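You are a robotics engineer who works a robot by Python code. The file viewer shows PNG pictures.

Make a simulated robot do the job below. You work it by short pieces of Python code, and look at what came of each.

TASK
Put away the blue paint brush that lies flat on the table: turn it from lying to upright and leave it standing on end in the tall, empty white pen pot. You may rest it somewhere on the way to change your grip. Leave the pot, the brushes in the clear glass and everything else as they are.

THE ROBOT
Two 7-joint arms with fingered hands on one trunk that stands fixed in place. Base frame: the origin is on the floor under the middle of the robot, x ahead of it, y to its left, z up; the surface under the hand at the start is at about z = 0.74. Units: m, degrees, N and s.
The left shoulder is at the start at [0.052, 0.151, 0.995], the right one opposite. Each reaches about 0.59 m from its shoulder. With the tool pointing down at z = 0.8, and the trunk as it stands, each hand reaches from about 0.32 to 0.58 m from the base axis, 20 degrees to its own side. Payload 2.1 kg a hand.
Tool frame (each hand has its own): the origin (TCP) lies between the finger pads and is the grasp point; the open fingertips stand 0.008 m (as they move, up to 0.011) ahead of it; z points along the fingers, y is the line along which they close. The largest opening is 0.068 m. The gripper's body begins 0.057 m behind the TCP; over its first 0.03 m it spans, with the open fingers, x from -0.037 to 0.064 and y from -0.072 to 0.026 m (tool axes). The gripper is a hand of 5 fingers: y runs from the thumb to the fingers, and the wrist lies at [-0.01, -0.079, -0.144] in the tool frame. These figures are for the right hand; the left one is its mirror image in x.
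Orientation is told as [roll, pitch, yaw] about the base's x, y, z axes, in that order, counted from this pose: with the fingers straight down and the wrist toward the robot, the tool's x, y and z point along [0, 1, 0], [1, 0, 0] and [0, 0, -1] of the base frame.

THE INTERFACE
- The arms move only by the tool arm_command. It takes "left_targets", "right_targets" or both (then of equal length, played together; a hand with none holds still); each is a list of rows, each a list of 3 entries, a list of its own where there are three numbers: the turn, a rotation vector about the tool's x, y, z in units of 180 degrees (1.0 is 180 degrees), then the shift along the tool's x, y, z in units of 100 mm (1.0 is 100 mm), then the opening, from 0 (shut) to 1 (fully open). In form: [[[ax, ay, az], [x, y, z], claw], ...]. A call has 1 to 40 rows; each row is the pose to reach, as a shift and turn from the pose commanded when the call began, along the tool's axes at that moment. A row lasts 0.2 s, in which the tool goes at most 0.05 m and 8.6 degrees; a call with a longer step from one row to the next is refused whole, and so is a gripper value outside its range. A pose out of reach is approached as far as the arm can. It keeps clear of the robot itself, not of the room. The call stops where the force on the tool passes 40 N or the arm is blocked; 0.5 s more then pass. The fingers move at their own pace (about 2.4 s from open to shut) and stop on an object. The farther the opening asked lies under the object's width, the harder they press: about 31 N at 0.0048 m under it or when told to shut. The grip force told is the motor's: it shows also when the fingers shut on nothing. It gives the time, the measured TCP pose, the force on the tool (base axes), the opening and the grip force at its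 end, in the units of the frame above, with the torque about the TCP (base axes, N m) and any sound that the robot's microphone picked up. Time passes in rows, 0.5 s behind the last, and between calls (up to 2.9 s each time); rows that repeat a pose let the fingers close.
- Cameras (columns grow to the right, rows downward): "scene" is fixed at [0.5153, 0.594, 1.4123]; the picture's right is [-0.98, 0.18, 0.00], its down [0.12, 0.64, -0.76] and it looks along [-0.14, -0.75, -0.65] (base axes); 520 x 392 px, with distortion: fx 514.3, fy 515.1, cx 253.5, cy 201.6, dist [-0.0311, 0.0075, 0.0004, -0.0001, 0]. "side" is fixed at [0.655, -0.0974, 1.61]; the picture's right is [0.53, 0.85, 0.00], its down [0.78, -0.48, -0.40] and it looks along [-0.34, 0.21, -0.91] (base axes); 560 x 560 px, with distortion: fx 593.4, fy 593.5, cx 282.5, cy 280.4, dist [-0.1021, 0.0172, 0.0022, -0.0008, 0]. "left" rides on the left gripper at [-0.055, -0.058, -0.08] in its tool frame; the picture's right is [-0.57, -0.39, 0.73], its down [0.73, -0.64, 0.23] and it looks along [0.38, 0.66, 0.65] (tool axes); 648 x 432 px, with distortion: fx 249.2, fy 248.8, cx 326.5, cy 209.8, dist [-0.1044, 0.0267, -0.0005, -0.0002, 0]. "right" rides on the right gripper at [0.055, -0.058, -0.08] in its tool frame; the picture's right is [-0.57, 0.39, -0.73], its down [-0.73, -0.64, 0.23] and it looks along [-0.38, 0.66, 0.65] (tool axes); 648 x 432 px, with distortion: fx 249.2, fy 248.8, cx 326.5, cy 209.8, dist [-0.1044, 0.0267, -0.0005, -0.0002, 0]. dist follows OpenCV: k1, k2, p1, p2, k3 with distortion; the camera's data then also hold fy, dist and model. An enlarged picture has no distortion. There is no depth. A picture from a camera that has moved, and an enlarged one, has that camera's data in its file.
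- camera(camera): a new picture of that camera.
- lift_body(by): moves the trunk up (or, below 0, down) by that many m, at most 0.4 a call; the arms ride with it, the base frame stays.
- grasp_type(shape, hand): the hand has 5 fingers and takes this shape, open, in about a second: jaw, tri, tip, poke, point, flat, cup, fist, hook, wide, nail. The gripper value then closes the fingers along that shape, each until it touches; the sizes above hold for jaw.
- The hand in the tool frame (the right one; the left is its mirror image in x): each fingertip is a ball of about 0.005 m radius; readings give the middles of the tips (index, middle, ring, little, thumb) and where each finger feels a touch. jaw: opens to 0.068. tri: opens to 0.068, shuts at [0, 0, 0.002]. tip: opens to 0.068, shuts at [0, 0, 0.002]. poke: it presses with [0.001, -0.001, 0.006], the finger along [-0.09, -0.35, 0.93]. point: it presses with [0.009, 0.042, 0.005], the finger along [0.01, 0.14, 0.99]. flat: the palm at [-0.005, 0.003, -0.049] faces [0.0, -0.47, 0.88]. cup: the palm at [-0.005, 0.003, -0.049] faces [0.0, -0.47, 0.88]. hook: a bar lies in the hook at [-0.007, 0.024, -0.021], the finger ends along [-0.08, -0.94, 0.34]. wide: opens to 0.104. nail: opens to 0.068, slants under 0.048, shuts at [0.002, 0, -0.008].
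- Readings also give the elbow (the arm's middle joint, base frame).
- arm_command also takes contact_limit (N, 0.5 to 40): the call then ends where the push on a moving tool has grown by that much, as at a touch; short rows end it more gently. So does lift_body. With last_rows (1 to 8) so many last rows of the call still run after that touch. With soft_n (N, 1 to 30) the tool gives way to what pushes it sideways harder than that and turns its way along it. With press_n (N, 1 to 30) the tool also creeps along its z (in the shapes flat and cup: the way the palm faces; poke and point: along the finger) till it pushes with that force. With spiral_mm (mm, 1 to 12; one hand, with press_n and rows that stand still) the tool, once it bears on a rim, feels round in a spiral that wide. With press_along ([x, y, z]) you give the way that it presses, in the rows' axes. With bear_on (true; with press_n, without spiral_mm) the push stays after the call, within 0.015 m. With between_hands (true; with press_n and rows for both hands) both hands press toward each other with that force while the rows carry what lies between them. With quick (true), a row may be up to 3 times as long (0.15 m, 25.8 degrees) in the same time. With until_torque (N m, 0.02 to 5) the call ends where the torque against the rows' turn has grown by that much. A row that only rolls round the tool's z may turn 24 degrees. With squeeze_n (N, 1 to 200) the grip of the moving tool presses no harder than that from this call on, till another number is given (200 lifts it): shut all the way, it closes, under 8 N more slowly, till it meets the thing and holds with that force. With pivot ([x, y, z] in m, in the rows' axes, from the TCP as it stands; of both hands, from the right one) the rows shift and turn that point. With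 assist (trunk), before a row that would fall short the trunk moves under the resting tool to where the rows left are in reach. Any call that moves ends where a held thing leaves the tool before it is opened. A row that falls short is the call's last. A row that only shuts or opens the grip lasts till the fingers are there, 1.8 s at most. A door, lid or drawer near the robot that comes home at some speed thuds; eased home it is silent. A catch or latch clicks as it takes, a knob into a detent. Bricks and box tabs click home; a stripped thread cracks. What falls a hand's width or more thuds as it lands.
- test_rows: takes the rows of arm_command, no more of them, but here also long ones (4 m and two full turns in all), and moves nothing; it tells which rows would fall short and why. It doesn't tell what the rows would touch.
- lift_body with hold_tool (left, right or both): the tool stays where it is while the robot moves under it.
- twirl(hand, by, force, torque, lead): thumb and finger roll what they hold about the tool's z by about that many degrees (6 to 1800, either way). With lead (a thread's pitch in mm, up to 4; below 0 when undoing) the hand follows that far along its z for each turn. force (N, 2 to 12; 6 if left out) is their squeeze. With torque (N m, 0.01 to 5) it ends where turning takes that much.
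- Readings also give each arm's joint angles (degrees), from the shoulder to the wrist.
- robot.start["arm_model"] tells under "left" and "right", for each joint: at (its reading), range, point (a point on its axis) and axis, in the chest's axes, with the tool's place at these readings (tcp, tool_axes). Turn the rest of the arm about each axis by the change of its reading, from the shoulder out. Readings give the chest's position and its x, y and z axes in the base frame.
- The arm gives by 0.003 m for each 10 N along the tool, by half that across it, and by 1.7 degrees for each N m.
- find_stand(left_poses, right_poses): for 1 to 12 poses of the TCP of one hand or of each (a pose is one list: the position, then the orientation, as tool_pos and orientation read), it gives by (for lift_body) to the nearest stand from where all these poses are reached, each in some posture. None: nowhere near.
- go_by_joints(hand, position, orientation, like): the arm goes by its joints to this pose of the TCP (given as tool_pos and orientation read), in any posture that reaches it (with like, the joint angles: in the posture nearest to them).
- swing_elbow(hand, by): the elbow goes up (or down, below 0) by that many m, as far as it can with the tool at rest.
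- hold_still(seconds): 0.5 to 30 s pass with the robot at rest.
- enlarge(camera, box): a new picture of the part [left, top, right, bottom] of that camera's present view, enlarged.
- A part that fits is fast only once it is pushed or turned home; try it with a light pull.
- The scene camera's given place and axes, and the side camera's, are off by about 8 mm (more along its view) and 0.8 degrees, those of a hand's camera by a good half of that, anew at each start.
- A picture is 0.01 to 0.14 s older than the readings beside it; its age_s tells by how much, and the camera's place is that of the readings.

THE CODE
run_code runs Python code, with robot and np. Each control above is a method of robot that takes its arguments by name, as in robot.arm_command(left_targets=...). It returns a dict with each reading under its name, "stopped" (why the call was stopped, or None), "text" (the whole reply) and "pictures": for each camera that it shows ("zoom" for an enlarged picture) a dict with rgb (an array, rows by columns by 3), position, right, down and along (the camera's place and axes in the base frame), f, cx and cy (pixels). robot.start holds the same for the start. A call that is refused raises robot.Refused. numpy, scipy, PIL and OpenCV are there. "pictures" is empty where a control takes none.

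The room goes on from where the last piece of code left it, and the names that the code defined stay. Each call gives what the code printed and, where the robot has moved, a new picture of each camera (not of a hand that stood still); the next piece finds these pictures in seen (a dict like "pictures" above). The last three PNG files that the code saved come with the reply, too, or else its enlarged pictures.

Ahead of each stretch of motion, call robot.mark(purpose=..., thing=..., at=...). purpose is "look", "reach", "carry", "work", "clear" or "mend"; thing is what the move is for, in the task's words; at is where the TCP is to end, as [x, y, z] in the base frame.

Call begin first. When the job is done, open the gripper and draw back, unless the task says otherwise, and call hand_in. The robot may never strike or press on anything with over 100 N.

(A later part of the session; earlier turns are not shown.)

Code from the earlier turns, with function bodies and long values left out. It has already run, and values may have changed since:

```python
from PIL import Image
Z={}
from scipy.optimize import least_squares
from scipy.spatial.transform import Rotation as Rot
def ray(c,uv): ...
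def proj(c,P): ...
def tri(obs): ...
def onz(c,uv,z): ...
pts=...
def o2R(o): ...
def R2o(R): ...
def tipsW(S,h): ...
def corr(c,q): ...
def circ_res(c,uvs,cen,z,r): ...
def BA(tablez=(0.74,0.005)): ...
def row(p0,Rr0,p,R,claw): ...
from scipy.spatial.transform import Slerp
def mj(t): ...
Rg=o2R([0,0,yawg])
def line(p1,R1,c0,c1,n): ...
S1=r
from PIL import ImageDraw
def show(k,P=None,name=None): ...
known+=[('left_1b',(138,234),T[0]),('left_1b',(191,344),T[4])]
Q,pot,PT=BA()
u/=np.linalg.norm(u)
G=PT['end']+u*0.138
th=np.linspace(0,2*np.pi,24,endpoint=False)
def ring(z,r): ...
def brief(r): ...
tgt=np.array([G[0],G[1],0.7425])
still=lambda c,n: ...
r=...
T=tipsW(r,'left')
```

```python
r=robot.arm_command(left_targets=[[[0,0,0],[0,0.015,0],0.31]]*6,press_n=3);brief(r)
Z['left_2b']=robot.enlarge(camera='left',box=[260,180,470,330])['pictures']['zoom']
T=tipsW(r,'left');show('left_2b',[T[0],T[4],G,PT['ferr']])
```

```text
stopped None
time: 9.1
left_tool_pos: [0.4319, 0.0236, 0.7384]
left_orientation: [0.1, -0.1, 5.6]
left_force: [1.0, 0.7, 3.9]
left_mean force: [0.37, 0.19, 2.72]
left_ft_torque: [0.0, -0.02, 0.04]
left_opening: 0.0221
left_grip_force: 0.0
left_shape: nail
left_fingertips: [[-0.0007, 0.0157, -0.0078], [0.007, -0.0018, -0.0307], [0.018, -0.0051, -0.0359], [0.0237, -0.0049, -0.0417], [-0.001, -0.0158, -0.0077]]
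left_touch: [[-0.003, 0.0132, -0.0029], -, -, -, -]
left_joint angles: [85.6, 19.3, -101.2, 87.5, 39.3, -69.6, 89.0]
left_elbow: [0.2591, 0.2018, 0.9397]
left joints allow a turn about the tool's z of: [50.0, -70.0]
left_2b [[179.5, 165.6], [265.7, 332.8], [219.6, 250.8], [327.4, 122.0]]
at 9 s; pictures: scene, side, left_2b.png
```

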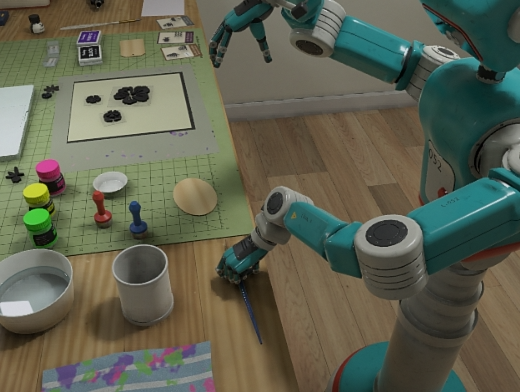

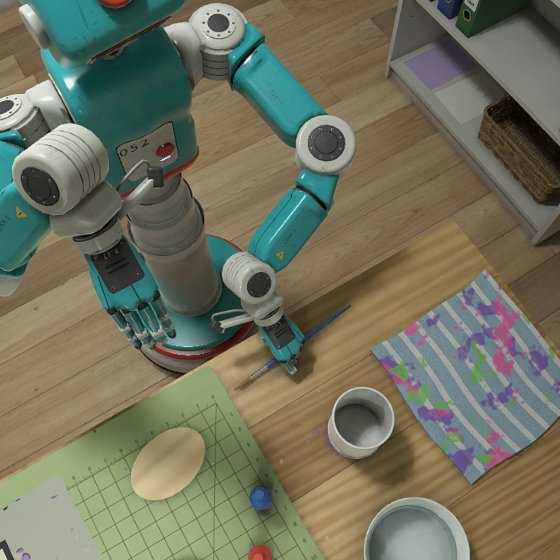

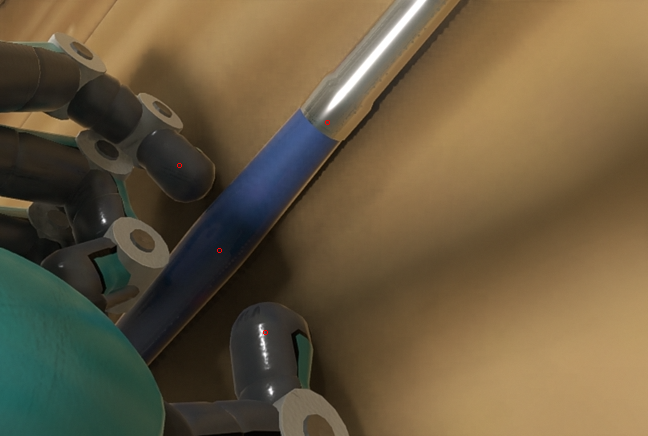

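```python
r=robot.arm_command(left_targets=still(0,2),press_n=3,squeeze_n=5);brief(r)
Z['left_3b']=robot.enlarge(camera='left',box=[260,180,470,330])['pictures']['zoom']
T=tipsW(r,'left');show('left_3b',[T[0],T[4],G,PT['ferr']])
```

```text
stopped None
time: 10.8
left_tool_pos: [0.4312, 0.0249, 0.7364]
left_orientation: [0.2, 0.0, 5.6]
left_force: [-0.3, 0.2, 1.5]
left_mean force: [0.36, -0.08, 1.47]
left_ft_torque: [0.01, -0.04, -0.05]
left_opening: 0.0067
left_grip_force: 5.0
left_shape: nail
left_fingertips: [[-0.0015, 0.0062, -0.0077], [0.0071, -0.0023, -0.0349], [0.0165, -0.0048, -0.0393], [0.0243, -0.0055, -0.0437], [-0.0023, -0.0088, -0.009]]
left_touch: [[-0.003, 0.0047, -0.0072], -, -, -, [-0.0022, -0.0063, -0.0075]]
left_joint angles: [85.5, 19.3, -101.2, 87.5, 39.3, -69.6, 89.0]
left_elbow: [0.2591, 0.2018, 0.9397]
left joints allow a turn about the tool's z of: [50.0, -70.0]
left_3b [[195.2, 207.5], [231.5, 283.3], [203.6, 241.9], [309.5, 112.0]]
at 11 s; pictures: scene, left, side, left_3b.png
```

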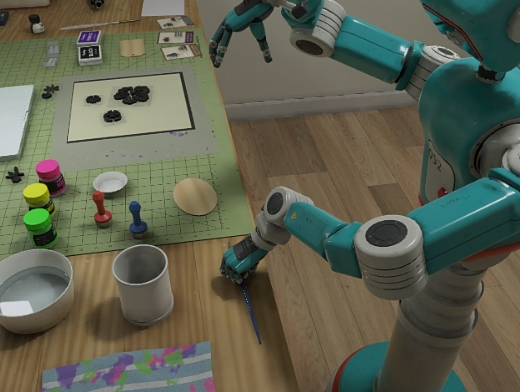

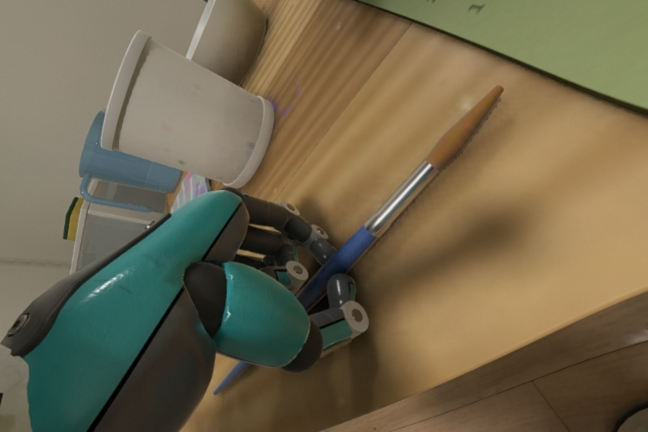

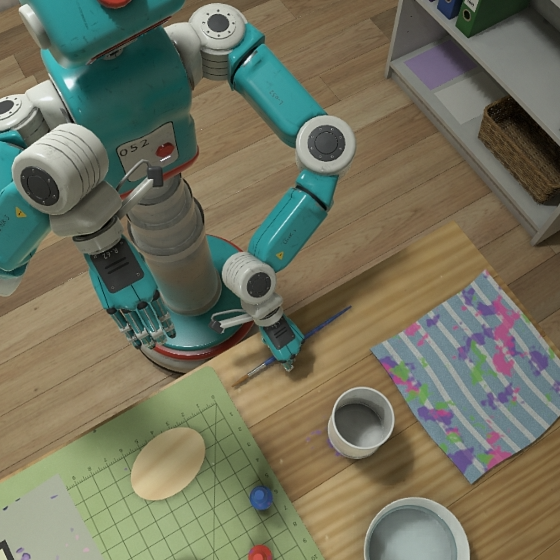

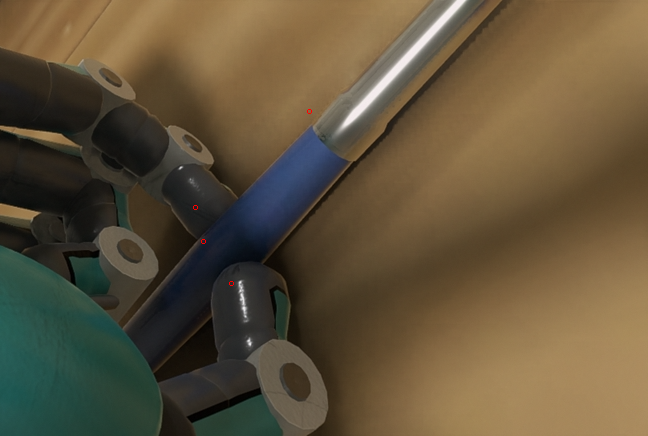

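```python
robot.mark(purpose='carry',thing='blue paint brush',at=[0.431,0.025,0.785])
r=robot.arm_command(left_targets=[[[0,0,0],[0,0,-0.08*i],0] for i in range(1,7)]);brief(r)
Z['left_4']=r['pictures'].get('left') or robot.camera(camera='left')['pictures']['left']
Z['left_4b']=robot.enlarge(camera='left',box=[260,180,470,330])['pictures']['zoom']
Z['side_4b']=robot.enlarge(camera='side',box=[210,270,360,420])['pictures']['zoom']
Z['scene_4b']=robot.enlarge(camera='scene',box=[160,210,330,350])['pictures']['zoom']
T=tipsW(r,'left')
for k in ['left_4b','side_4b','scene_4b']: show(k,[T[0],T[4]])
```

```text
stopped None
time: 12.4
left_tool_pos: [0.4328, 0.024, 0.7827]
left_orientation: [0.2, 0.0, 5.6]
left_force: [0.4, 0.0, 0.1]
left_ft_torque: [0.0, 0.02, 0.0]
left_opening: 0.0062
left_grip_force: 5.2
left_shape: nail
left_fingertips: [[-0.0015, 0.0062, -0.0077], [0.0059, -0.0025, -0.0386], [0.0157, -0.0039, -0.0416], [0.0248, -0.0045, -0.0454], [-0.0022, -0.0094, -0.0084]]
left_touch: [[-0.0027, 0.0027, -0.0084], -, -, -, [-0.0021, -0.0059, -0.0085]]
left_joint angles: [91.2, 21.4, -96.9, 92.8, 45.3, -75.6, 85.8]
left_elbow: [0.2633, 0.2065, 0.9649]
left joints allow a turn about the tool's z of: [110.0, -80.0]
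left_4b [[207.9, 212.6], [249.6, 292.5]]
side_4b [[270.3, 304.5], [244.8, 274.3]]
scene_4b [[225.1, 127.8], [250.7, 121.0]]
at 12 s; pictures: scene, left, side, left_4b.png, side_4b.png, scene_4b.png
```

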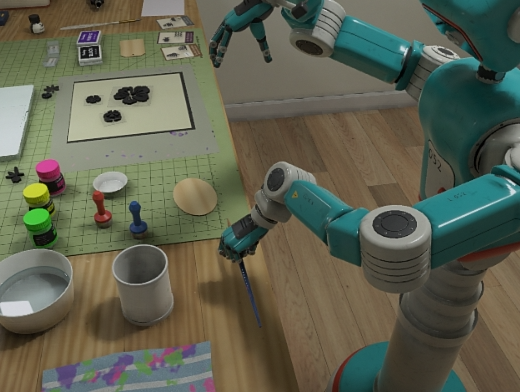

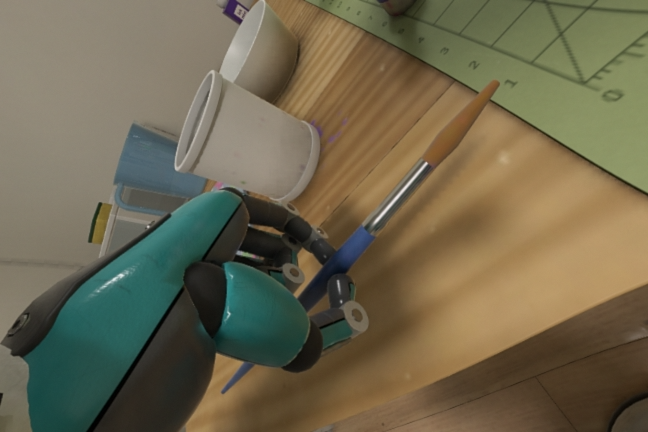

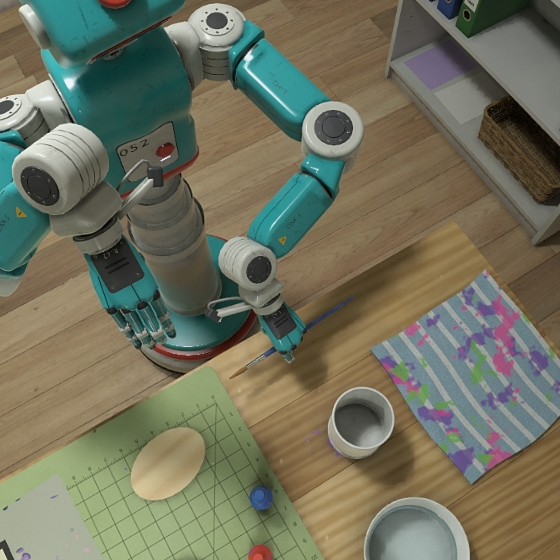

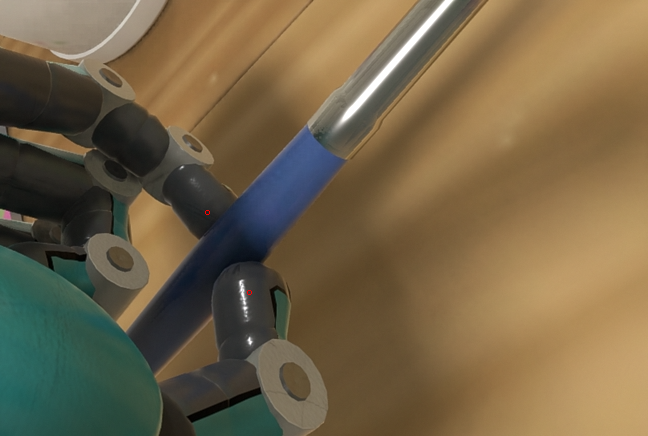

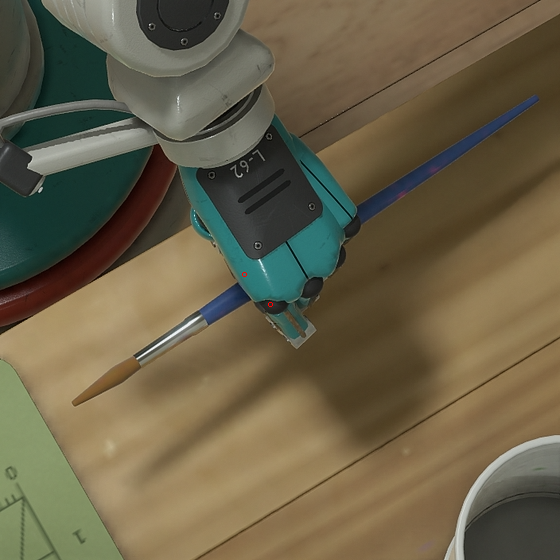

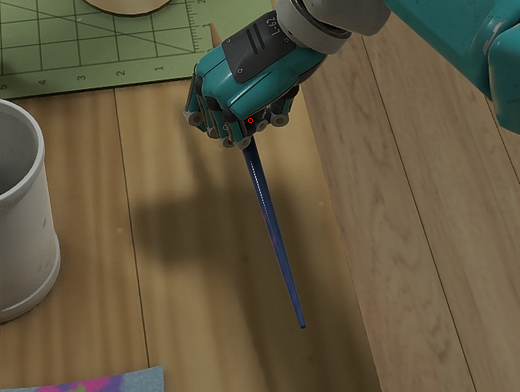

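```python
def CC(k): return corr(Z[k],Q[k.split('_')[0]])
cp=np.array(r['left_tool_pos']);cR=o2R(r['left_orientation'])
e,res=tri([(CC('side_4b'),(538,97)),(CC('scene_4b'),(303,327)),(CC('left_4'),(222,392))]);print(e,res)
tp,res=tri([(CC('side_4b'),(73,404)),(CC('scene_4b'),(212,22)),(CC('left_4'),(497,82))]);print(tp,res,np.linalg.norm(tp-e))
eT=cR.T@(e-cp);tT=cR.T@(tp-cp);print(eT,tT)
# pot inside
for nm,o,zs in [('inner rim',[(280,78),(456,240),(310,401),(135,225),(178,121),(397,121),(421,341),(189,350)],[pot[2]]),('floor',[(243,151),(330,175),(400,265),(407,320),(150,195),(190,163)],[0.742,0.746,0.75])]:
    for z in zs:
        P=np.array([onz(CC('side_p'),p,z)[:2] for p in o])
        q=least_squares(lambda q:np.linalg.norm(P-q[:2],axis=1)-q[2],[*pot[:2],0.04]);print(nm,z,q.x,np.abs(q.fun).max())
def align(R,aT,aW):
    a=R@aT;v=np.cross(a,aW);return Rot.from_rotvec(v/np.linalg.norm(v)*np.arccos(np.clip(a@aW,-1,1))).as_matrix()@R
aT=(tT-eT)/np.linalg.norm(tT-eT)
Ru=align(o2R([-90,0,40]),aT,np.array([0,0,1.]))
pu=np.array([pot[0],pot[1]-0.004,pot[2]+0.025])-Ru@eT;print(pu,R2o(Ru))
n=20;sl=Slerp([0,1],Rot.from_matrix([cR,Ru]));rows=[]
for t in np.arange(1,n+1)/n:
    p=cp.copy();p[2]+=(pu[2]-cp[2])*mj(min(1,t/0.8));p[:2]+=(pu-cp)[:2]*mj(max(0,(t-0.2)/0.8))
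    R=sl(mj(t)).as_matrix();rows.append(row(cp,cR,p,R,0));print(p,p+R@eT,p+R@tT)
print(robot.test_rows(left_targets=rows)['text'])
```

```text
[0.42   0.1623 0.7841] [array([ 0.2,  0. , -0. ]), array([ 0.6, -0.2,  0. ]), array([-0.8,  0.2,  0. ])]
[ 0.435  -0.0618  0.7969] [array([-0.,  0.,  0.]), array([ 0.2, -0.2,  0.2]), array([-0.2,  0.2, -0.2])] 0.22492158586731023
[ 0.1389  0.0007 -0.0009] [-0.0855 -0.0061 -0.0145]
inner rim 0.8363653785833628 [0.5823 0.0596 0.0378] 0.000487685868788057
floor 0.742 [0.5822 0.0611 0.0392] 0.00041241354299808436
floor 0.746 [0.5825 0.0603 0.039 ] 0.00041052012299464674
floor 0.75 [0.5828 0.0596 0.0388] 0.00040862677899806965
[0.591  0.0509 0.9999] [-86.5285   1.7507  40.0531]
[0.4328 0.024  0.7851] [0.4195 0.1622 0.785 ] [ 0.4353 -0.0616  0.8003]
[0.4328 0.024  0.792 ] [0.4181 0.162  0.7877] [ 0.436  -0.0611  0.8097]
[0.4328 0.024  0.8027] [0.4159 0.1614 0.7917] [ 0.437  -0.0601  0.8244]
[0.4328 0.024  0.8166] [0.4133 0.1601 0.7967] [ 0.4382 -0.0585  0.8436]
[0.4346 0.0243 0.8331] [0.4123 0.1579 0.8025] [ 0.4412 -0.0558  0.8662]
[0.4396 0.0252 0.8514] [0.4146 0.1549 0.8088] [ 0.4474 -0.0516  0.8915]
[0.4474 0.0265 0.871 ] [0.4201 0.1508 0.8155] [ 0.456  -0.0459  0.9184]
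[0.4575 0.0282 0.8913] [0.4284 0.1453 0.8226] [ 0.4665 -0.0388  0.946 ]
[0.4695 0.0302 0.9115] [0.4394 0.1384 0.8298] [ 0.4784 -0.0303  0.9733]
[0.4829 0.0325 0.9312] [0.4526 0.1302 0.8372] [ 0.4911 -0.0208  0.9994]
[0.4971 0.0349 0.9495] [0.4677 0.1208 0.8444] [ 0.5043 -0.0105  1.0233]
[0.5119 0.0374 0.966 ] [0.4841 0.1108 0.8514] [0.5173 0.0001 1.0443]
[0.5267 0.0399 0.9798] [0.5013 0.1005 0.8575] [0.53   0.0108 1.0617]
[0.5409 0.0424 0.9906] [0.5185 0.0904 0.8622] [0.542  0.0211 1.0749]
[0.5543 0.0446 0.9974] [0.5351 0.0809 0.8648] [0.553  0.0306 1.0833]
[0.5663 0.0467 0.9999] [0.5502 0.0725 0.8644] [0.5627 0.039  1.0864]
[0.5764 0.0484 0.9999] [0.5633 0.0655 0.8627] [0.5708 0.046  1.0866]
[0.5842 0.0497 0.9999] [0.5734 0.0602 0.8618] [0.577  0.0512 1.0865]
[0.5892 0.0506 0.9999] [0.58   0.0569 0.8615] [0.5809 0.0546 1.0864]
[0.591  0.0509 0.9999] [0.5823 0.0557 0.8614] [0.5823 0.0557 1.0863]
every row is in reach
left fingertips at the last pose, as now bent (base frame): [[0.589, 0.062, 1.003], [0.563, 0.08, 0.997], [0.558, 0.082, 0.987], [0.556, 0.084, 0.98], [0.577, 0.052, 1.004]]
at 12 s; pictures: scene, side
```

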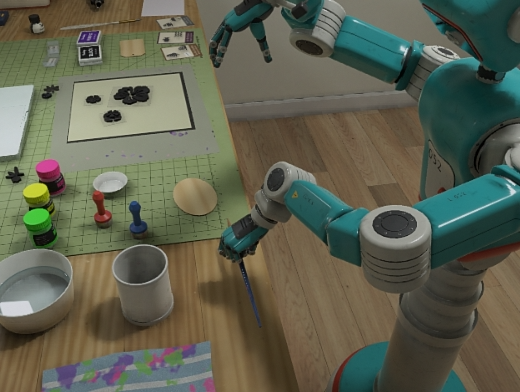

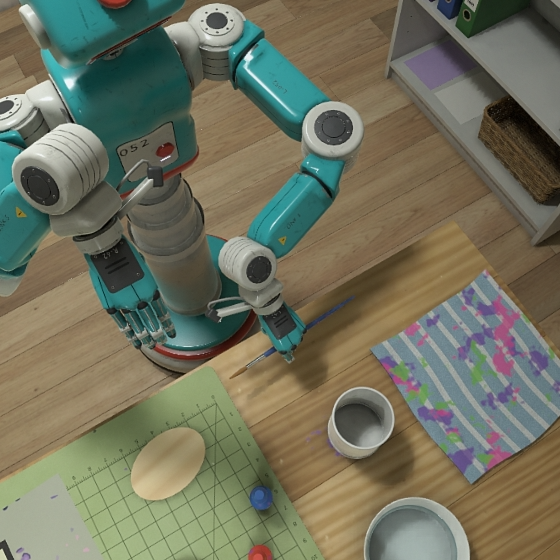

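```python
robot.mark(purpose='carry',thing='blue paint brush',at=[float(x) for x in pu])
r=robot.arm_command(left_targets=rows);brief(r)
cp=np.array(r['left_tool_pos']);cR=o2R(r['left_orientation'])
Z['side_5b']=robot.enlarge(camera='side',box=[300,320,460,480])['pictures']['zoom']
Z['scene_5b']=robot.enlarge(camera='scene',box=[10,110,300,330])['pictures']['zoom']
Z['right_5b']=robot.enlarge(camera='right',box=[110,0,350,160])['pictures']['zoom']
for k in ['side_5b','scene_5b','right_5b']: show(k,[cp+cR@eT,cp+cR@tT,pot[:3]])
```

```text
stopped stopped in row 6 (left hand): the held thing left the tool; the commanded pose is now the measured one
time: 14.0
left_tool_pos: [0.4362, 0.0228, 0.8495]
left_orientation: [-17.6, -4.1, 12.3]
left_force: [0.0, -0.2, -0.4]
left_ft_torque: [-0.02, 0.0, 0.0]
left_opening: 0.0002
left_grip_force: 2.9
left_shape: nail
left_fingertips: [[-0.003, 0.0029, -0.0071], [0.0056, -0.0027, -0.0307], [0.0164, -0.0052, -0.0363], [0.0234, -0.0051, -0.0406], [-0.001, -0.0044, -0.0082]]
left_joint angles: [94.2, 31.5, -88.6, 104.8, 44.7, -73.2, 97.3]
left_elbow: [0.2524, 0.2416, 0.9804]
left joints allow a turn about the tool's z of: [50.0, -100.0]
stopped in row 6 (left hand): the held thing left the tool; the commanded pose is now the measured one
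side_5b [[164.4, -108.1], [-235.6, 148.5], [218.5, 335.5]]
scene_5b [[455.8, 355.9], [379.0, 123.8], [234.2, 273.9]]
right_5b [[-427.9, 220.9], [227.0, 559.2], [226.3, 267.2]]
at 14 s; pictures: scene, left, side, side_5b.png, scene_5b.png, right_5b.png
```

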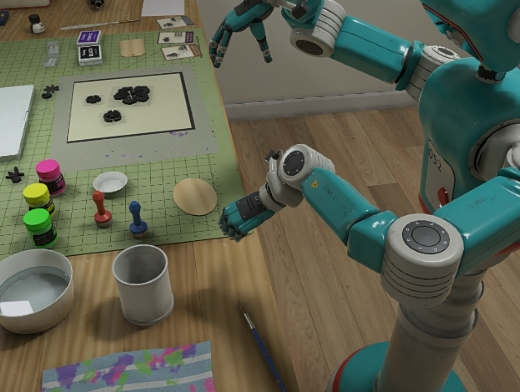

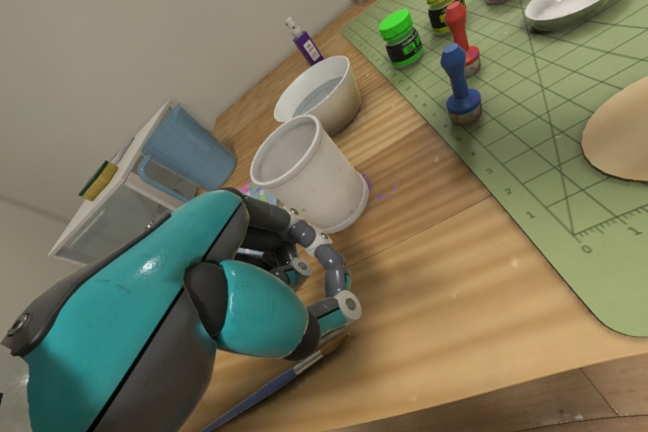

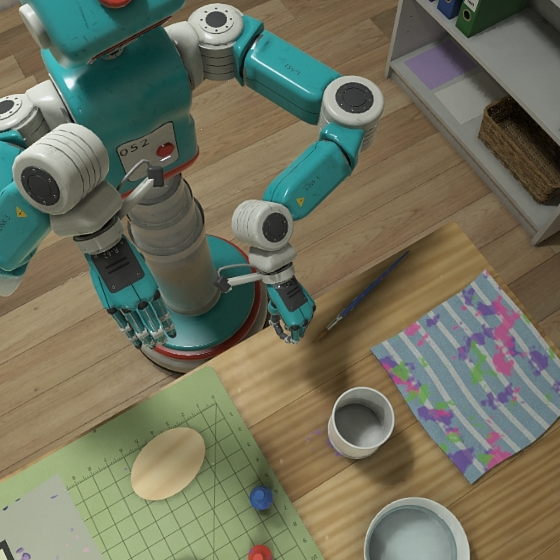

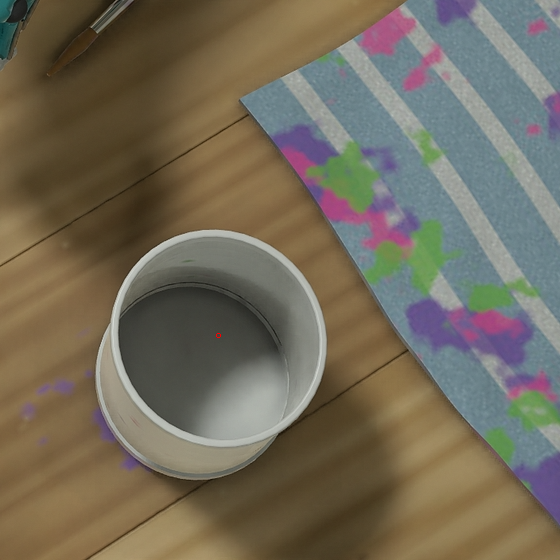

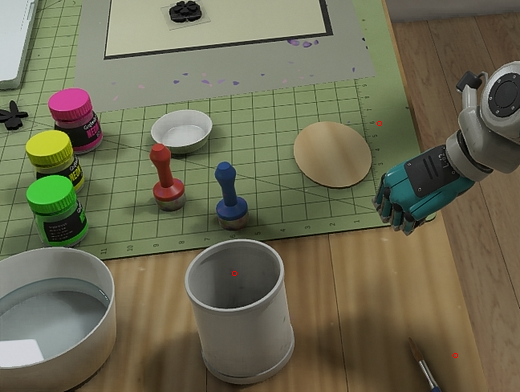

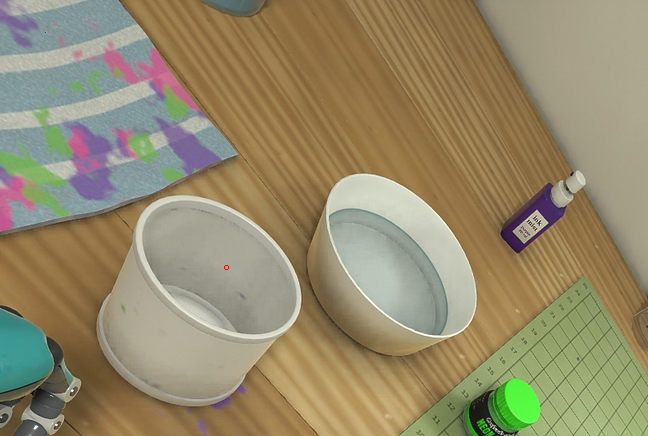

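```python
S5=r
for c in ['side','left','scene']:
    rr=robot.camera(camera=c);Z[c+'_6']=rr['pictures'][c]
print(rr['text'])
Z['side_6b']=robot.enlarge(camera='side',box=[300,225,430,355])['pictures']['zoom']
Z['left_6b']=robot.enlarge(camera='left',box=[130,252,400,432])['pictures']['zoom']
Z['scene_6b']=robot.enlarge(camera='scene',box=[200,295,330,392])['pictures']['zoom']
for k in ['side_6b','left_6b','scene_6b']: show(k)
```

```text
taken
at 14 s; pictures: side_6b.png, left_6b.png, scene_6b.png
```

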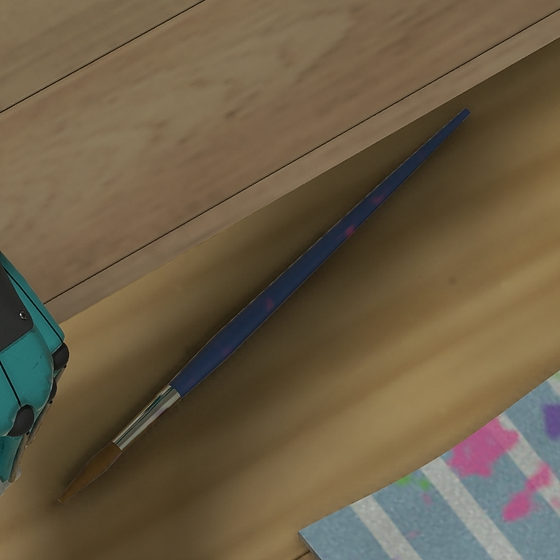

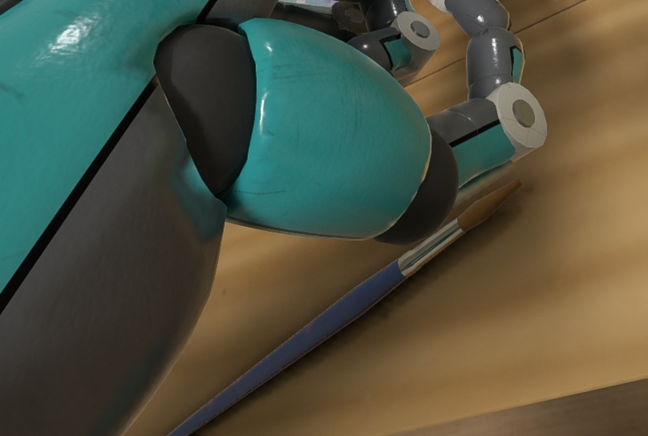

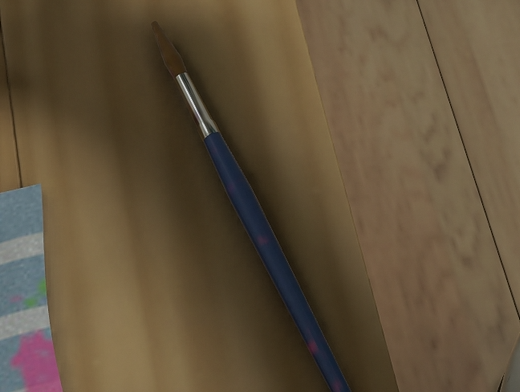

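```python
B={}
for n,o in {'tip':[('side_6b',(59,502)),('left_6b',(520,182)),('scene_6b',(154,22))],'ferr':[('side_6b',(175,390)),('left_6b',(402,269)),('scene_6b',(211,135))],'ferr2':[('side_6b',(117,446)),('left_6b',(461,226)),('scene_6b',(181,74))]}.items():
    B[n],res=tri([(CC(a),b) for a,b in o]);print(n,B[n],res,onz(CC('side_6b'),o[0][1],PT[n][2]))
B['end']=onz(CC('side_6b'),(468,111),0.7411);print(B['end'],np.linalg.norm(B['end']-B['tip']))
print('edge',onz(CC('side_6b'),(60,326),0.7395),onz(CC('side_6b'),(559,33),0.7395))
print('cloth',onz(CC('side_6b'),(299,530),0.741),onz(CC('side_6b'),(559,375),0.741))
a=Z['left_3b']['rgb'][100:400,80:380];b=Z['left_4b']['rgb'][100:400,80:380]
g=lambda x:(255*(x/255.)**0.6).astype(np.uint8)
m=np.dstack([g(a).mean(2),g(b).mean(2),g(b).mean(2)]).astype(np.uint8)
Image.fromarray(np.hstack([g(a),g(b),m])).resize((1800,600),Image.LANCZOS).save('cmp.png')
Z['left_6f']=robot.enlarge(camera='left',box=[230,190,410,350])['pictures']['zoom']
Image.fromarray(g(Z['left_6f']['rgb'])).save('f.png')
Z['side_6f']=robot.enlarge(camera='side',box=[250,270,340,360])['pictures']['zoom'];show('side_6f')
```

```text
tip [0.4395 0.0789 0.7465] [array([ 0.3,  0.2, -0. ]), array([-1.2,  0.2, -0.2]), array([ 0.9, -0.4,  0.3])] [0.4392 0.0786 0.7468]
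ferr [0.426  0.137  0.7471] [array([ 0.3, -0.4, -0.2]), array([-0.6,  0.4,  0.2]), array([ 0.3, -0. , -0. ])] [0.4252 0.1378 0.7457]
ferr2 [0.4328 0.1072 0.7474] [array([ 0.2, -0.4, -0.1]), array([-0.7,  0.5,  0.1]), array([ 0.5, -0.1, -0. ])] [0.4321 0.1081 0.7455]
[0.3879 0.2982 0.7411] 0.22534572152156498
edge [0.3801 0.1173 0.7395] [0.3786 0.3492 0.7395]
cloth [0.4916 0.1473 0.741 ] [0.4928 0.2622 0.741 ]
at 14 s; pictures: cmp.png, f.png, side_6f.png
```

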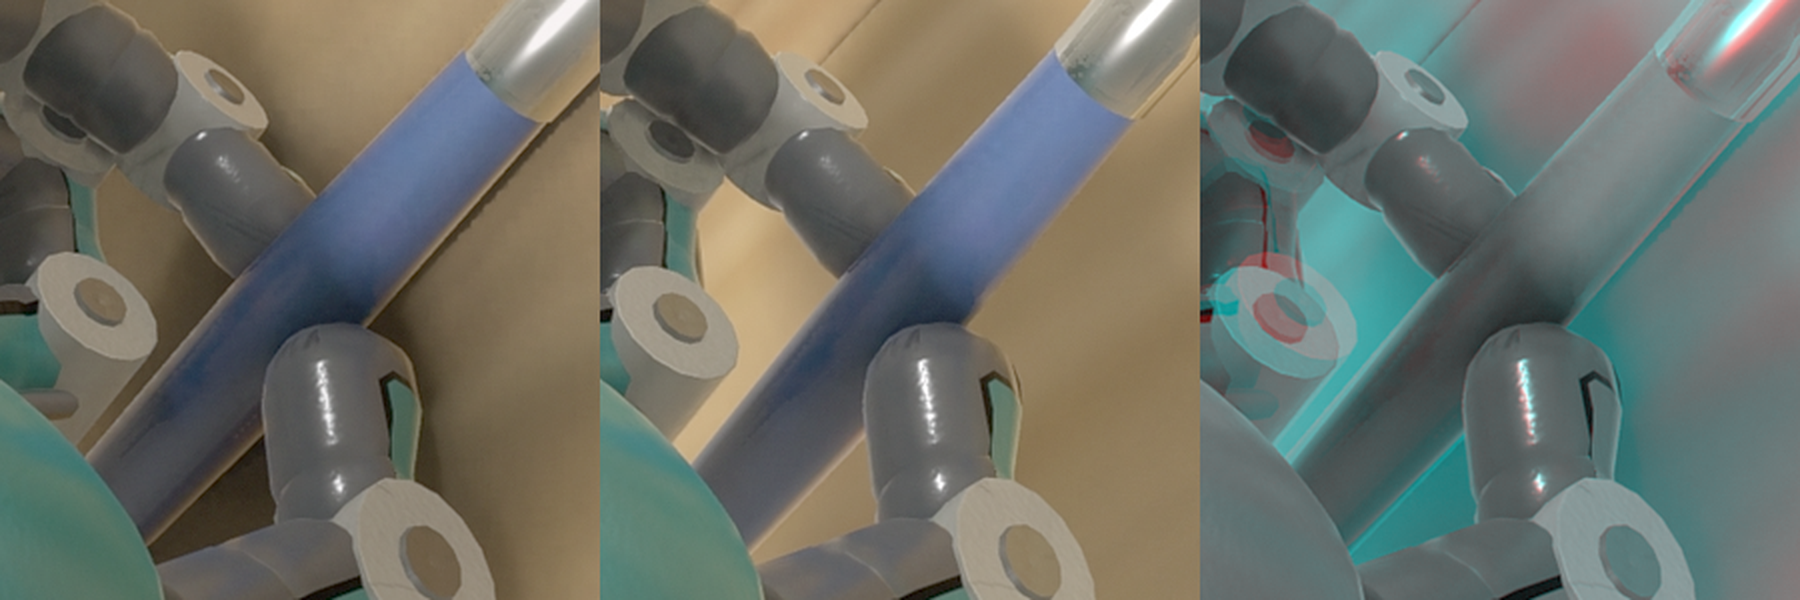

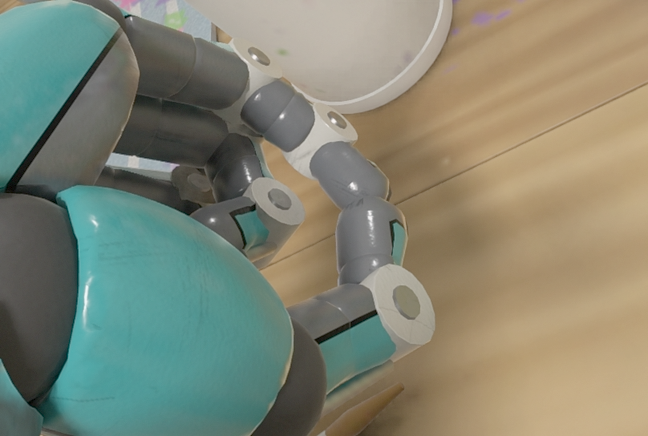

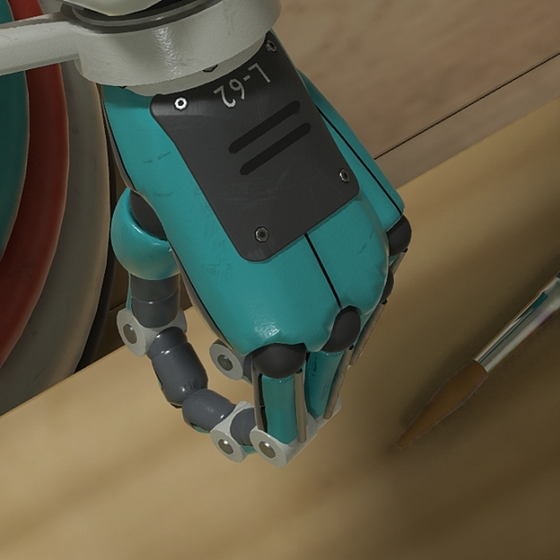

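```python
B['tip']=np.array([0.4393,0.0787,0.7468])
u=B['tip']-B['end'];u/=np.linalg.norm(u);yawg=np.degrees(np.arctan2(u[0],-u[1]));G=B['end']+u*0.132;print(G,yawg)
Rg=o2R([0,0,yawg])
robot.mark(purpose='mend',thing='blue paint brush',at=[float(G[0]),float(G[1]),0.748])
r=robot.grasp_type(shape='tri',hand='left');brief(r)
cp=np.array(r['left_tool_pos']);cR=o2R(r['left_orientation'])
rows=line(np.array([G[0],G[1],0.768]),Rg,1,0.33,11)
t=robot.test_rows(left_targets=rows);print(t['text'])
if 'every row' in t['text']:
    r=robot.arm_command(left_targets=rows);brief(r)
Z['left_7b']=robot.enlarge(camera='left',box=[260,150,530,330])['pictures']['zoom']
Z['scene_7b']=robot.enlarge(camera='scene',box=[205,285,345,390])['pictures']['zoom']
T=tipsW(r,'left')
for k in ['left_7b','scene_7b']: show(k,[T[0],T[1],T[4],G,B['ferr'],B['tip']])
```

```text
[0.418  0.1697 0.7444] 13.174579668917158
stopped None
time: 14.9
left_tool_pos: [0.4362, 0.0224, 0.8497]
left_orientation: [-17.5, -4.1, 12.3]
left_force: [-1.8, -0.9, -0.4]
left_ft_torque: [-0.01, 0.01, -0.04]
left_opening: 0.0627
left_grip_force: 0.1
left_shape: tri
left_fingertips: [[-0.0049, 0.035, 0.0027], [0.0064, 0.0347, 0.0026], [0.0164, -0.0052, -0.0363], [0.0234, -0.0051, -0.0406], [0.0007, -0.0368, 0.0023]]
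left_joint angles: [94.3, 31.4, -88.5, 104.8, 44.8, -73.3, 97.3]
left_elbow: [0.2524, 0.2416, 0.9804]
every row is in reach
left fingertips at the last pose, as now bent (base frame): [[0.454, 0.175, 0.765], [0.451, 0.185, 0.765], [0.41, 0.186, 0.805], [0.408, 0.194, 0.809], [0.382, 0.162, 0.766]]
stopped None
time: 18.2
left_tool_pos: [0.4194, 0.1714, 0.7693]
left_orientation: [0.0, -0.1, 13.0]
left_force: [-0.2, -0.2, -0.8]
left_ft_torque: [0.01, -0.01, -0.04]
left_opening: 0.0209
left_grip_force: 0.0
left_shape: tri
left_fingertips: [[-0.0057, 0.016, 0.0026], [0.0061, 0.0156, 0.0023], [0.0153, -0.005, -0.0363], [0.0232, -0.0047, -0.0409], [-0.0001, -0.0155, 0.0014]]
left_joint angles: [88.0, 52.5, -97.4, 106.0, 41.4, -66.4, 80.7]
left_elbow: [0.2025, 0.3107, 0.9628]
left joints allow a turn about the tool's z of: [40.0, -120.0]
left_7b [[178.0, 202.5], [146.0, 241.0], [228.7, 351.2], [271.1, 291.2], [375.2, 178.8], [658.5, -96.9]]
scene_7b [[165.6, 203.9], [178.4, 227.2], [244.9, 186.8], [210.5, 230.2], [176.7, 161.4], [122.7, 54.7]]
at 18 s; pictures: scene, left, side, left_7b.png, scene_7b.png
```

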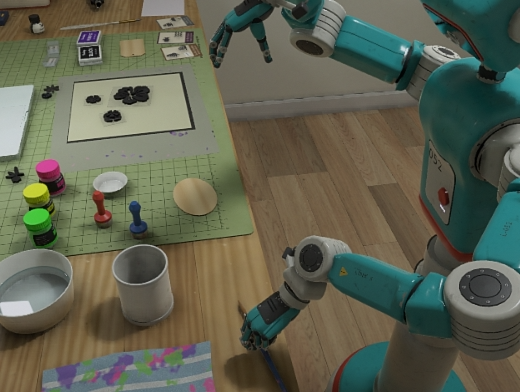

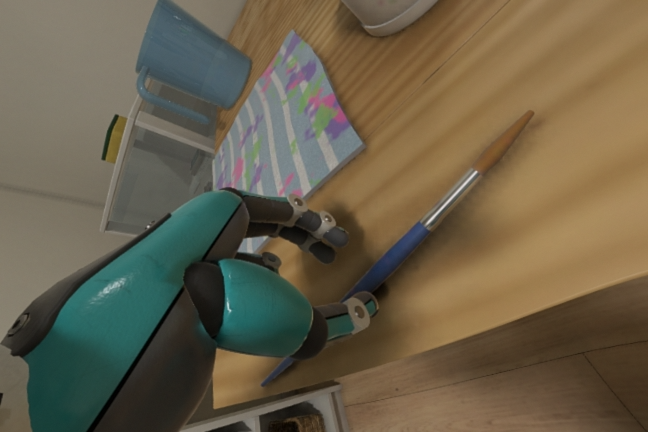

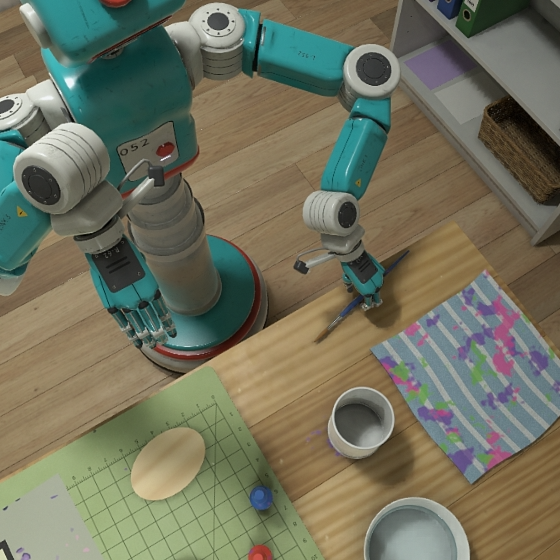

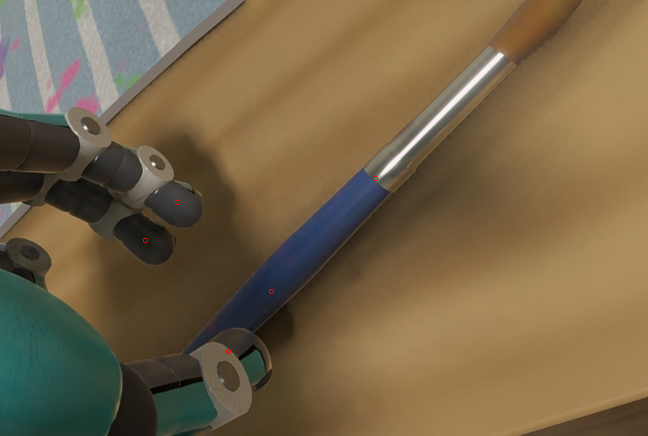

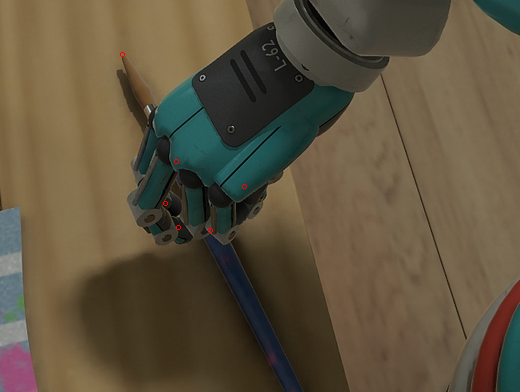

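```python
cp=np.array(r['left_tool_pos']);cR=o2R(r['left_orientation'])
cp=0.5*(cp+np.array([G[0],G[1],0.768]))
Rg2=Rg@Rot.from_euler('x',-2.5,degrees=True).as_matrix()
r=robot.arm_command(left_targets=line(np.array([G[0],G[1],0.7495]),Rg2,0.33,0.33,4));brief(r)
if r['stopped'] is None:
    r=robot.arm_command(left_targets=still(0.33,5),press_n=3);brief(r)
Z['left_8b']=robot.enlarge(camera='left',box=[280,190,460,310])['pictures']['zoom']
T=tipsW(r,'left');show('left_8b',[T[0],T[1],T[4],G,B['ferr']]);print(T)
```

```text
stopped None
time: 19.2
left_tool_pos: [0.4171, 0.1688, 0.7484]
left_orientation: [-0.3, -2.2, 13.6]
left_force: [0.0, 0.2, 0.4]
left_ft_torque: [0.02, 0.0, -0.05]
left_opening: 0.0209
left_grip_force: 0.0
left_shape: tri
left_fingertips: [[-0.0057, 0.016, 0.0026], [0.0061, 0.0156, 0.0023], [0.0153, -0.005, -0.0363], [0.0232, -0.0047, -0.0409], [-0.0001, -0.0155, 0.0014]]
left_touch: [-, -, -, -, [-0.0023, -0.0186, 0.0081]]
left_joint angles: [84.0, 51.4, -98.2, 105.4, 34.6, -64.9, 85.4]
left_elbow: [0.2034, 0.3058, 0.9545]
left joints allow a turn about the tool's z of: [40.0, -120.0]
stopped None
time: 20.4
left_tool_pos: [0.417, 0.1688, 0.7481]
left_orientation: [-0.3, -2.2, 13.6]
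left_force: [0.7, 0.5, 1.5]
left_mean force: [-0.38, -0.01, 2.58]
left_ft_torque: [-0.04, 0.04, 0.03]
left_opening: 0.0219
left_grip_force: 0.0
left_shape: tri
left_fingertips: [[-0.0057, 0.016, 0.0026], [0.0061, 0.0156, 0.0023], [0.0153, -0.005, -0.0363], [0.0232, -0.0047, -0.0409], [-0.0001, -0.0155, 0.0014]]
left_touch: [-, -, -, -, [-0.002, -0.019, 0.0079]]
left_joint angles: [83.9, 51.4, -98.1, 105.2, 34.7, -64.8, 85.3]
left_elbow: [0.2034, 0.3058, 0.9545]
left joints allow a turn about the tool's z of: [40.0, -120.0]
left_8b [[207.0, 177.4], [157.6, 236.6], [287.1, 409.6], [232.9, 296.6], [397.0, 103.5]]
[[0.434  0.167  0.7461]
 [0.4308 0.1784 0.7464]
 [0.4072 0.1824 0.7841]
 [0.4054 0.1901 0.7887]
 [0.402  0.1651 0.7461]]
at 20 s; pictures: scene, left, side, left_8b.png
```

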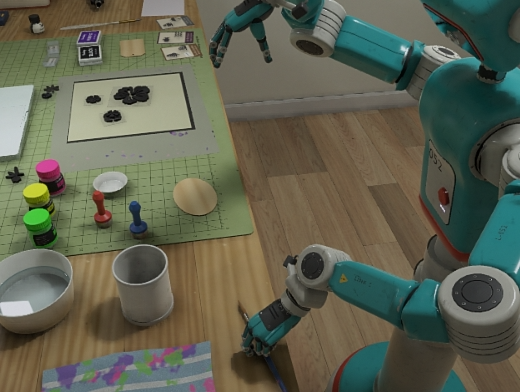

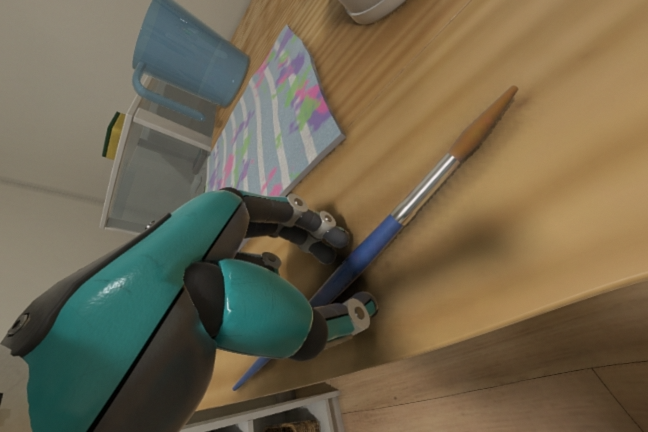

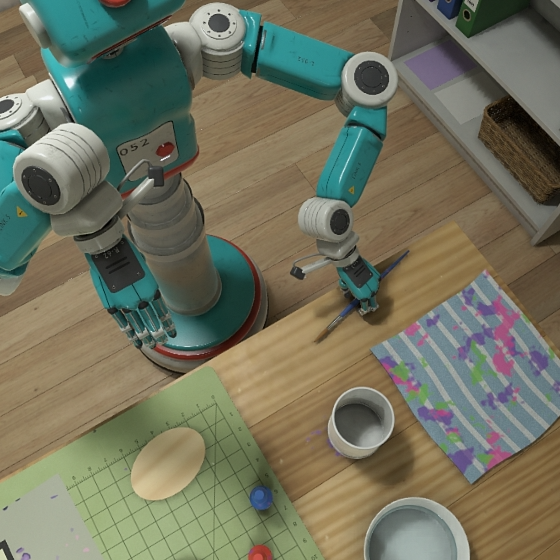

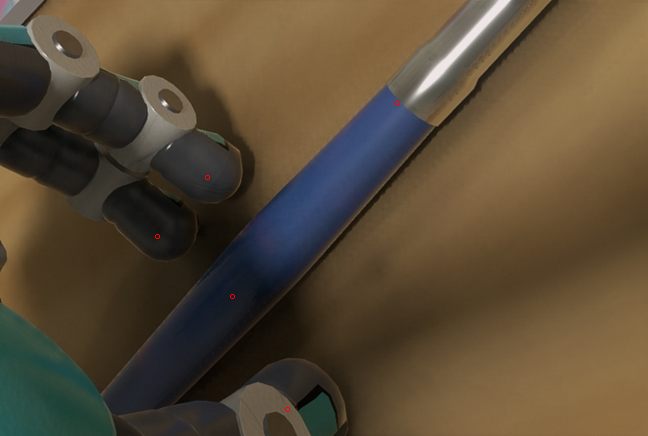

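```python
a=3.0/180
r=robot.arm_command(left_targets=[[[a,0,0],[0,0.005,0.005],0.33]]*3+[[[a,0,0],[0,0.005,0.005],0]]*2,press_n=3,squeeze_n=4);brief(r)
Z['left_9b']=robot.enlarge(camera='left',box=[280,190,460,310])['pictures']['zoom']
Z['left_9']=robot.camera(camera='left')['pictures']['left']
T=tipsW(r,'left');show('left_9b',[T[0],T[1],T[4],G,B['ferr']]);print(T)
```

```text
stopped None
time: 22.5
left_tool_pos: [0.4183, 0.1708, 0.7476]
left_orientation: [-0.3, 0.5, 13.6]
left_force: [-0.7, -0.3, 2.2]
left_mean force: [-0.27, -0.32, 3.09]
left_ft_torque: [-0.01, 0.02, -0.02]
left_opening: 0.002
left_grip_force: 3.6
left_shape: tri
left_fingertips: [[-0.0059, 0.0062, 0.0022], [0.0054, 0.0042, 0.0029], [0.0158, -0.0049, -0.039], [0.0242, -0.0051, -0.0432], [0.0001, -0.0085, 0.0027]]
left_touch: [[-0.006, 0.003, 0.0043], [0.0059, 0.0033, 0.004], -, -, [0.0005, -0.0075, 0.0049]]
left_joint angles: [84.6, 50.8, -97.7, 102.9, 39.2, -64.2, 82.1]
left_elbow: [0.2024, 0.3039, 0.9565]
left joints allow a turn about the tool's z of: [40.0, -110.0]
left_9b [[237.6, 223.2], [196.6, 292.0], [264.5, 349.2], [243.0, 290.1], [412.4, 93.6]]
[[0.4257 0.1665 0.7454]
 [0.4211 0.177  0.7446]
 [0.4101 0.1853 0.7866]
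 [0.408  0.1934 0.7907]
 [0.41   0.1689 0.745 ]]
at 23 s; pictures: scene, left, side, left_9b.png
```

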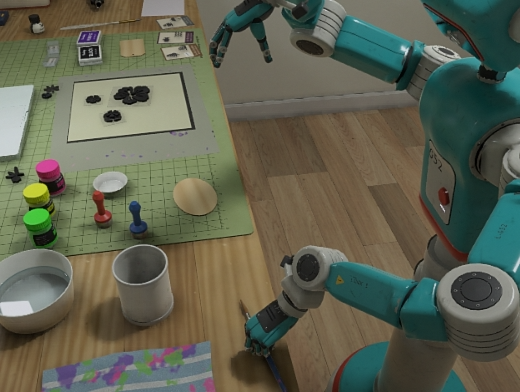

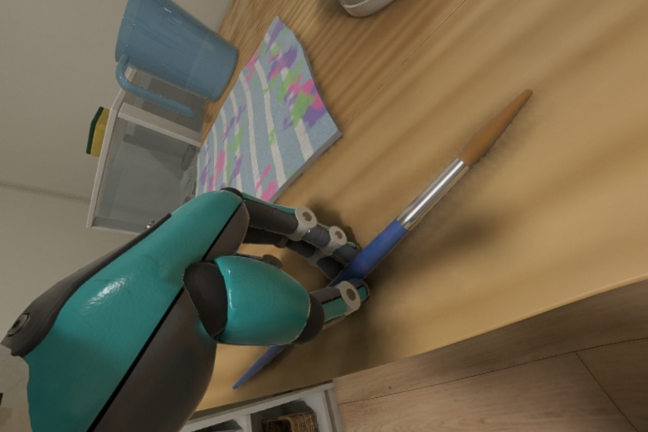

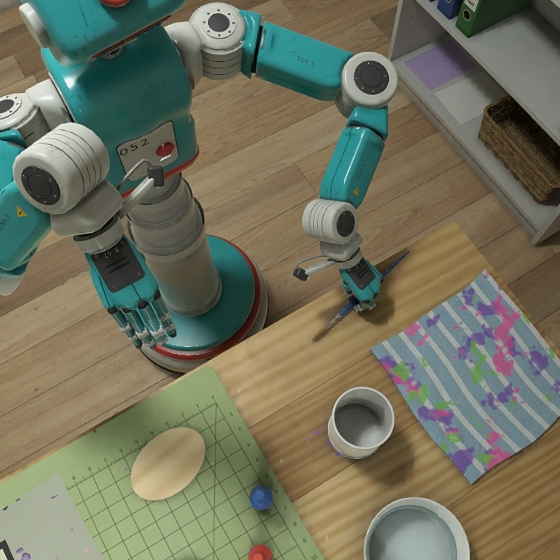

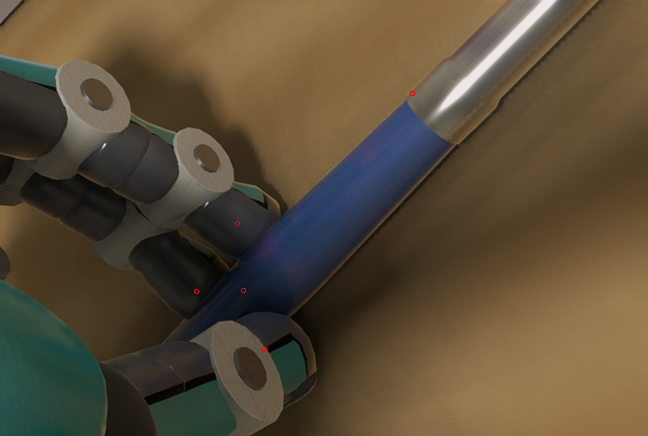

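```python
cp=np.array(r['left_tool_pos']);cR=o2R(r['left_orientation'])
D=[[0,0,0.003],[0.001,0,0.006],[0.005,-0.004,0.008],[0.012,-0.011,0.009],[0.02,-0.019,0.01],[0.027,-0.026,0.01],[0.03,-0.03,0.01]]
robot.mark(purpose='mend',thing='blue paint brush',at=[float(x) for x in cp+D[-1]])
r=robot.arm_command(left_targets=[row(cp,cR,cp+d,cR,0) for d in D]);brief(r)
def grab(i):
    Z[f'left_{i}b']=robot.enlarge(camera='left',box=[280,190,460,310])['pictures']['zoom']
    Z[f'left_{i}']=robot.camera(camera='left')['pictures']['left']
def cmp(i,j):
    o=[]
    for s in ['b','']:
        a=Z[f'left_{i}{s}']['rgb'][:432];b=Z[f'left_{j}{s}']['rgb'][:432]
        o.append(np.dstack([g(a).mean(2),g(b).mean(2),g(b).mean(2)]).astype(np.uint8))
    Image.fromarray(np.hstack([g(Z[f'left_{j}b']['rgb'][:432])]+o)).save('cmp.png')
grab(10);cmp(9,10)
Z['side_10b']=robot.enlarge(camera='side',box=[300,245,430,375])['pictures']['zoom'];show('side_10b')
Z['scene_10b']=robot.enlarge(camera='scene',box=[190,290,290,365])['pictures']['zoom'];Image.fromarray(g(Z['scene_10b']['rgb'])).save('s.png')
```

```text
stopped None
time: 24.3
left_tool_pos: [0.4492, 0.1395, 0.7565]
left_orientation: [-0.3, 0.5, 13.6]
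left_force: [-0.2, 0.6, 0.1]
left_ft_torque: [-0.01, 0.04, -0.02]
left_opening: 0.0022
left_grip_force: 3.5
left_shape: tri
left_fingertips: [[-0.0059, 0.0062, 0.0022], [0.0063, 0.0057, 0.0031], [0.0164, -0.0041, -0.0393], [0.0238, -0.005, -0.0441], [0.0001, -0.0085, 0.0027]]
left_touch: [[-0.005, 0.002, 0.0028], [0.0051, 0.0029, 0.0032], -, -, [0.0, -0.0064, 0.0031]]
left_joint angles: [86.0, 40.8, -95.4, 92.7, 42.8, -65.8, 79.5]
left_elbow: [0.2279, 0.2753, 0.956]
left joints allow a turn about the tool's z of: [100.0, -80.0]
at 24 s; pictures: scene, left, side, cmp.png, side_10b.png, s.png
```

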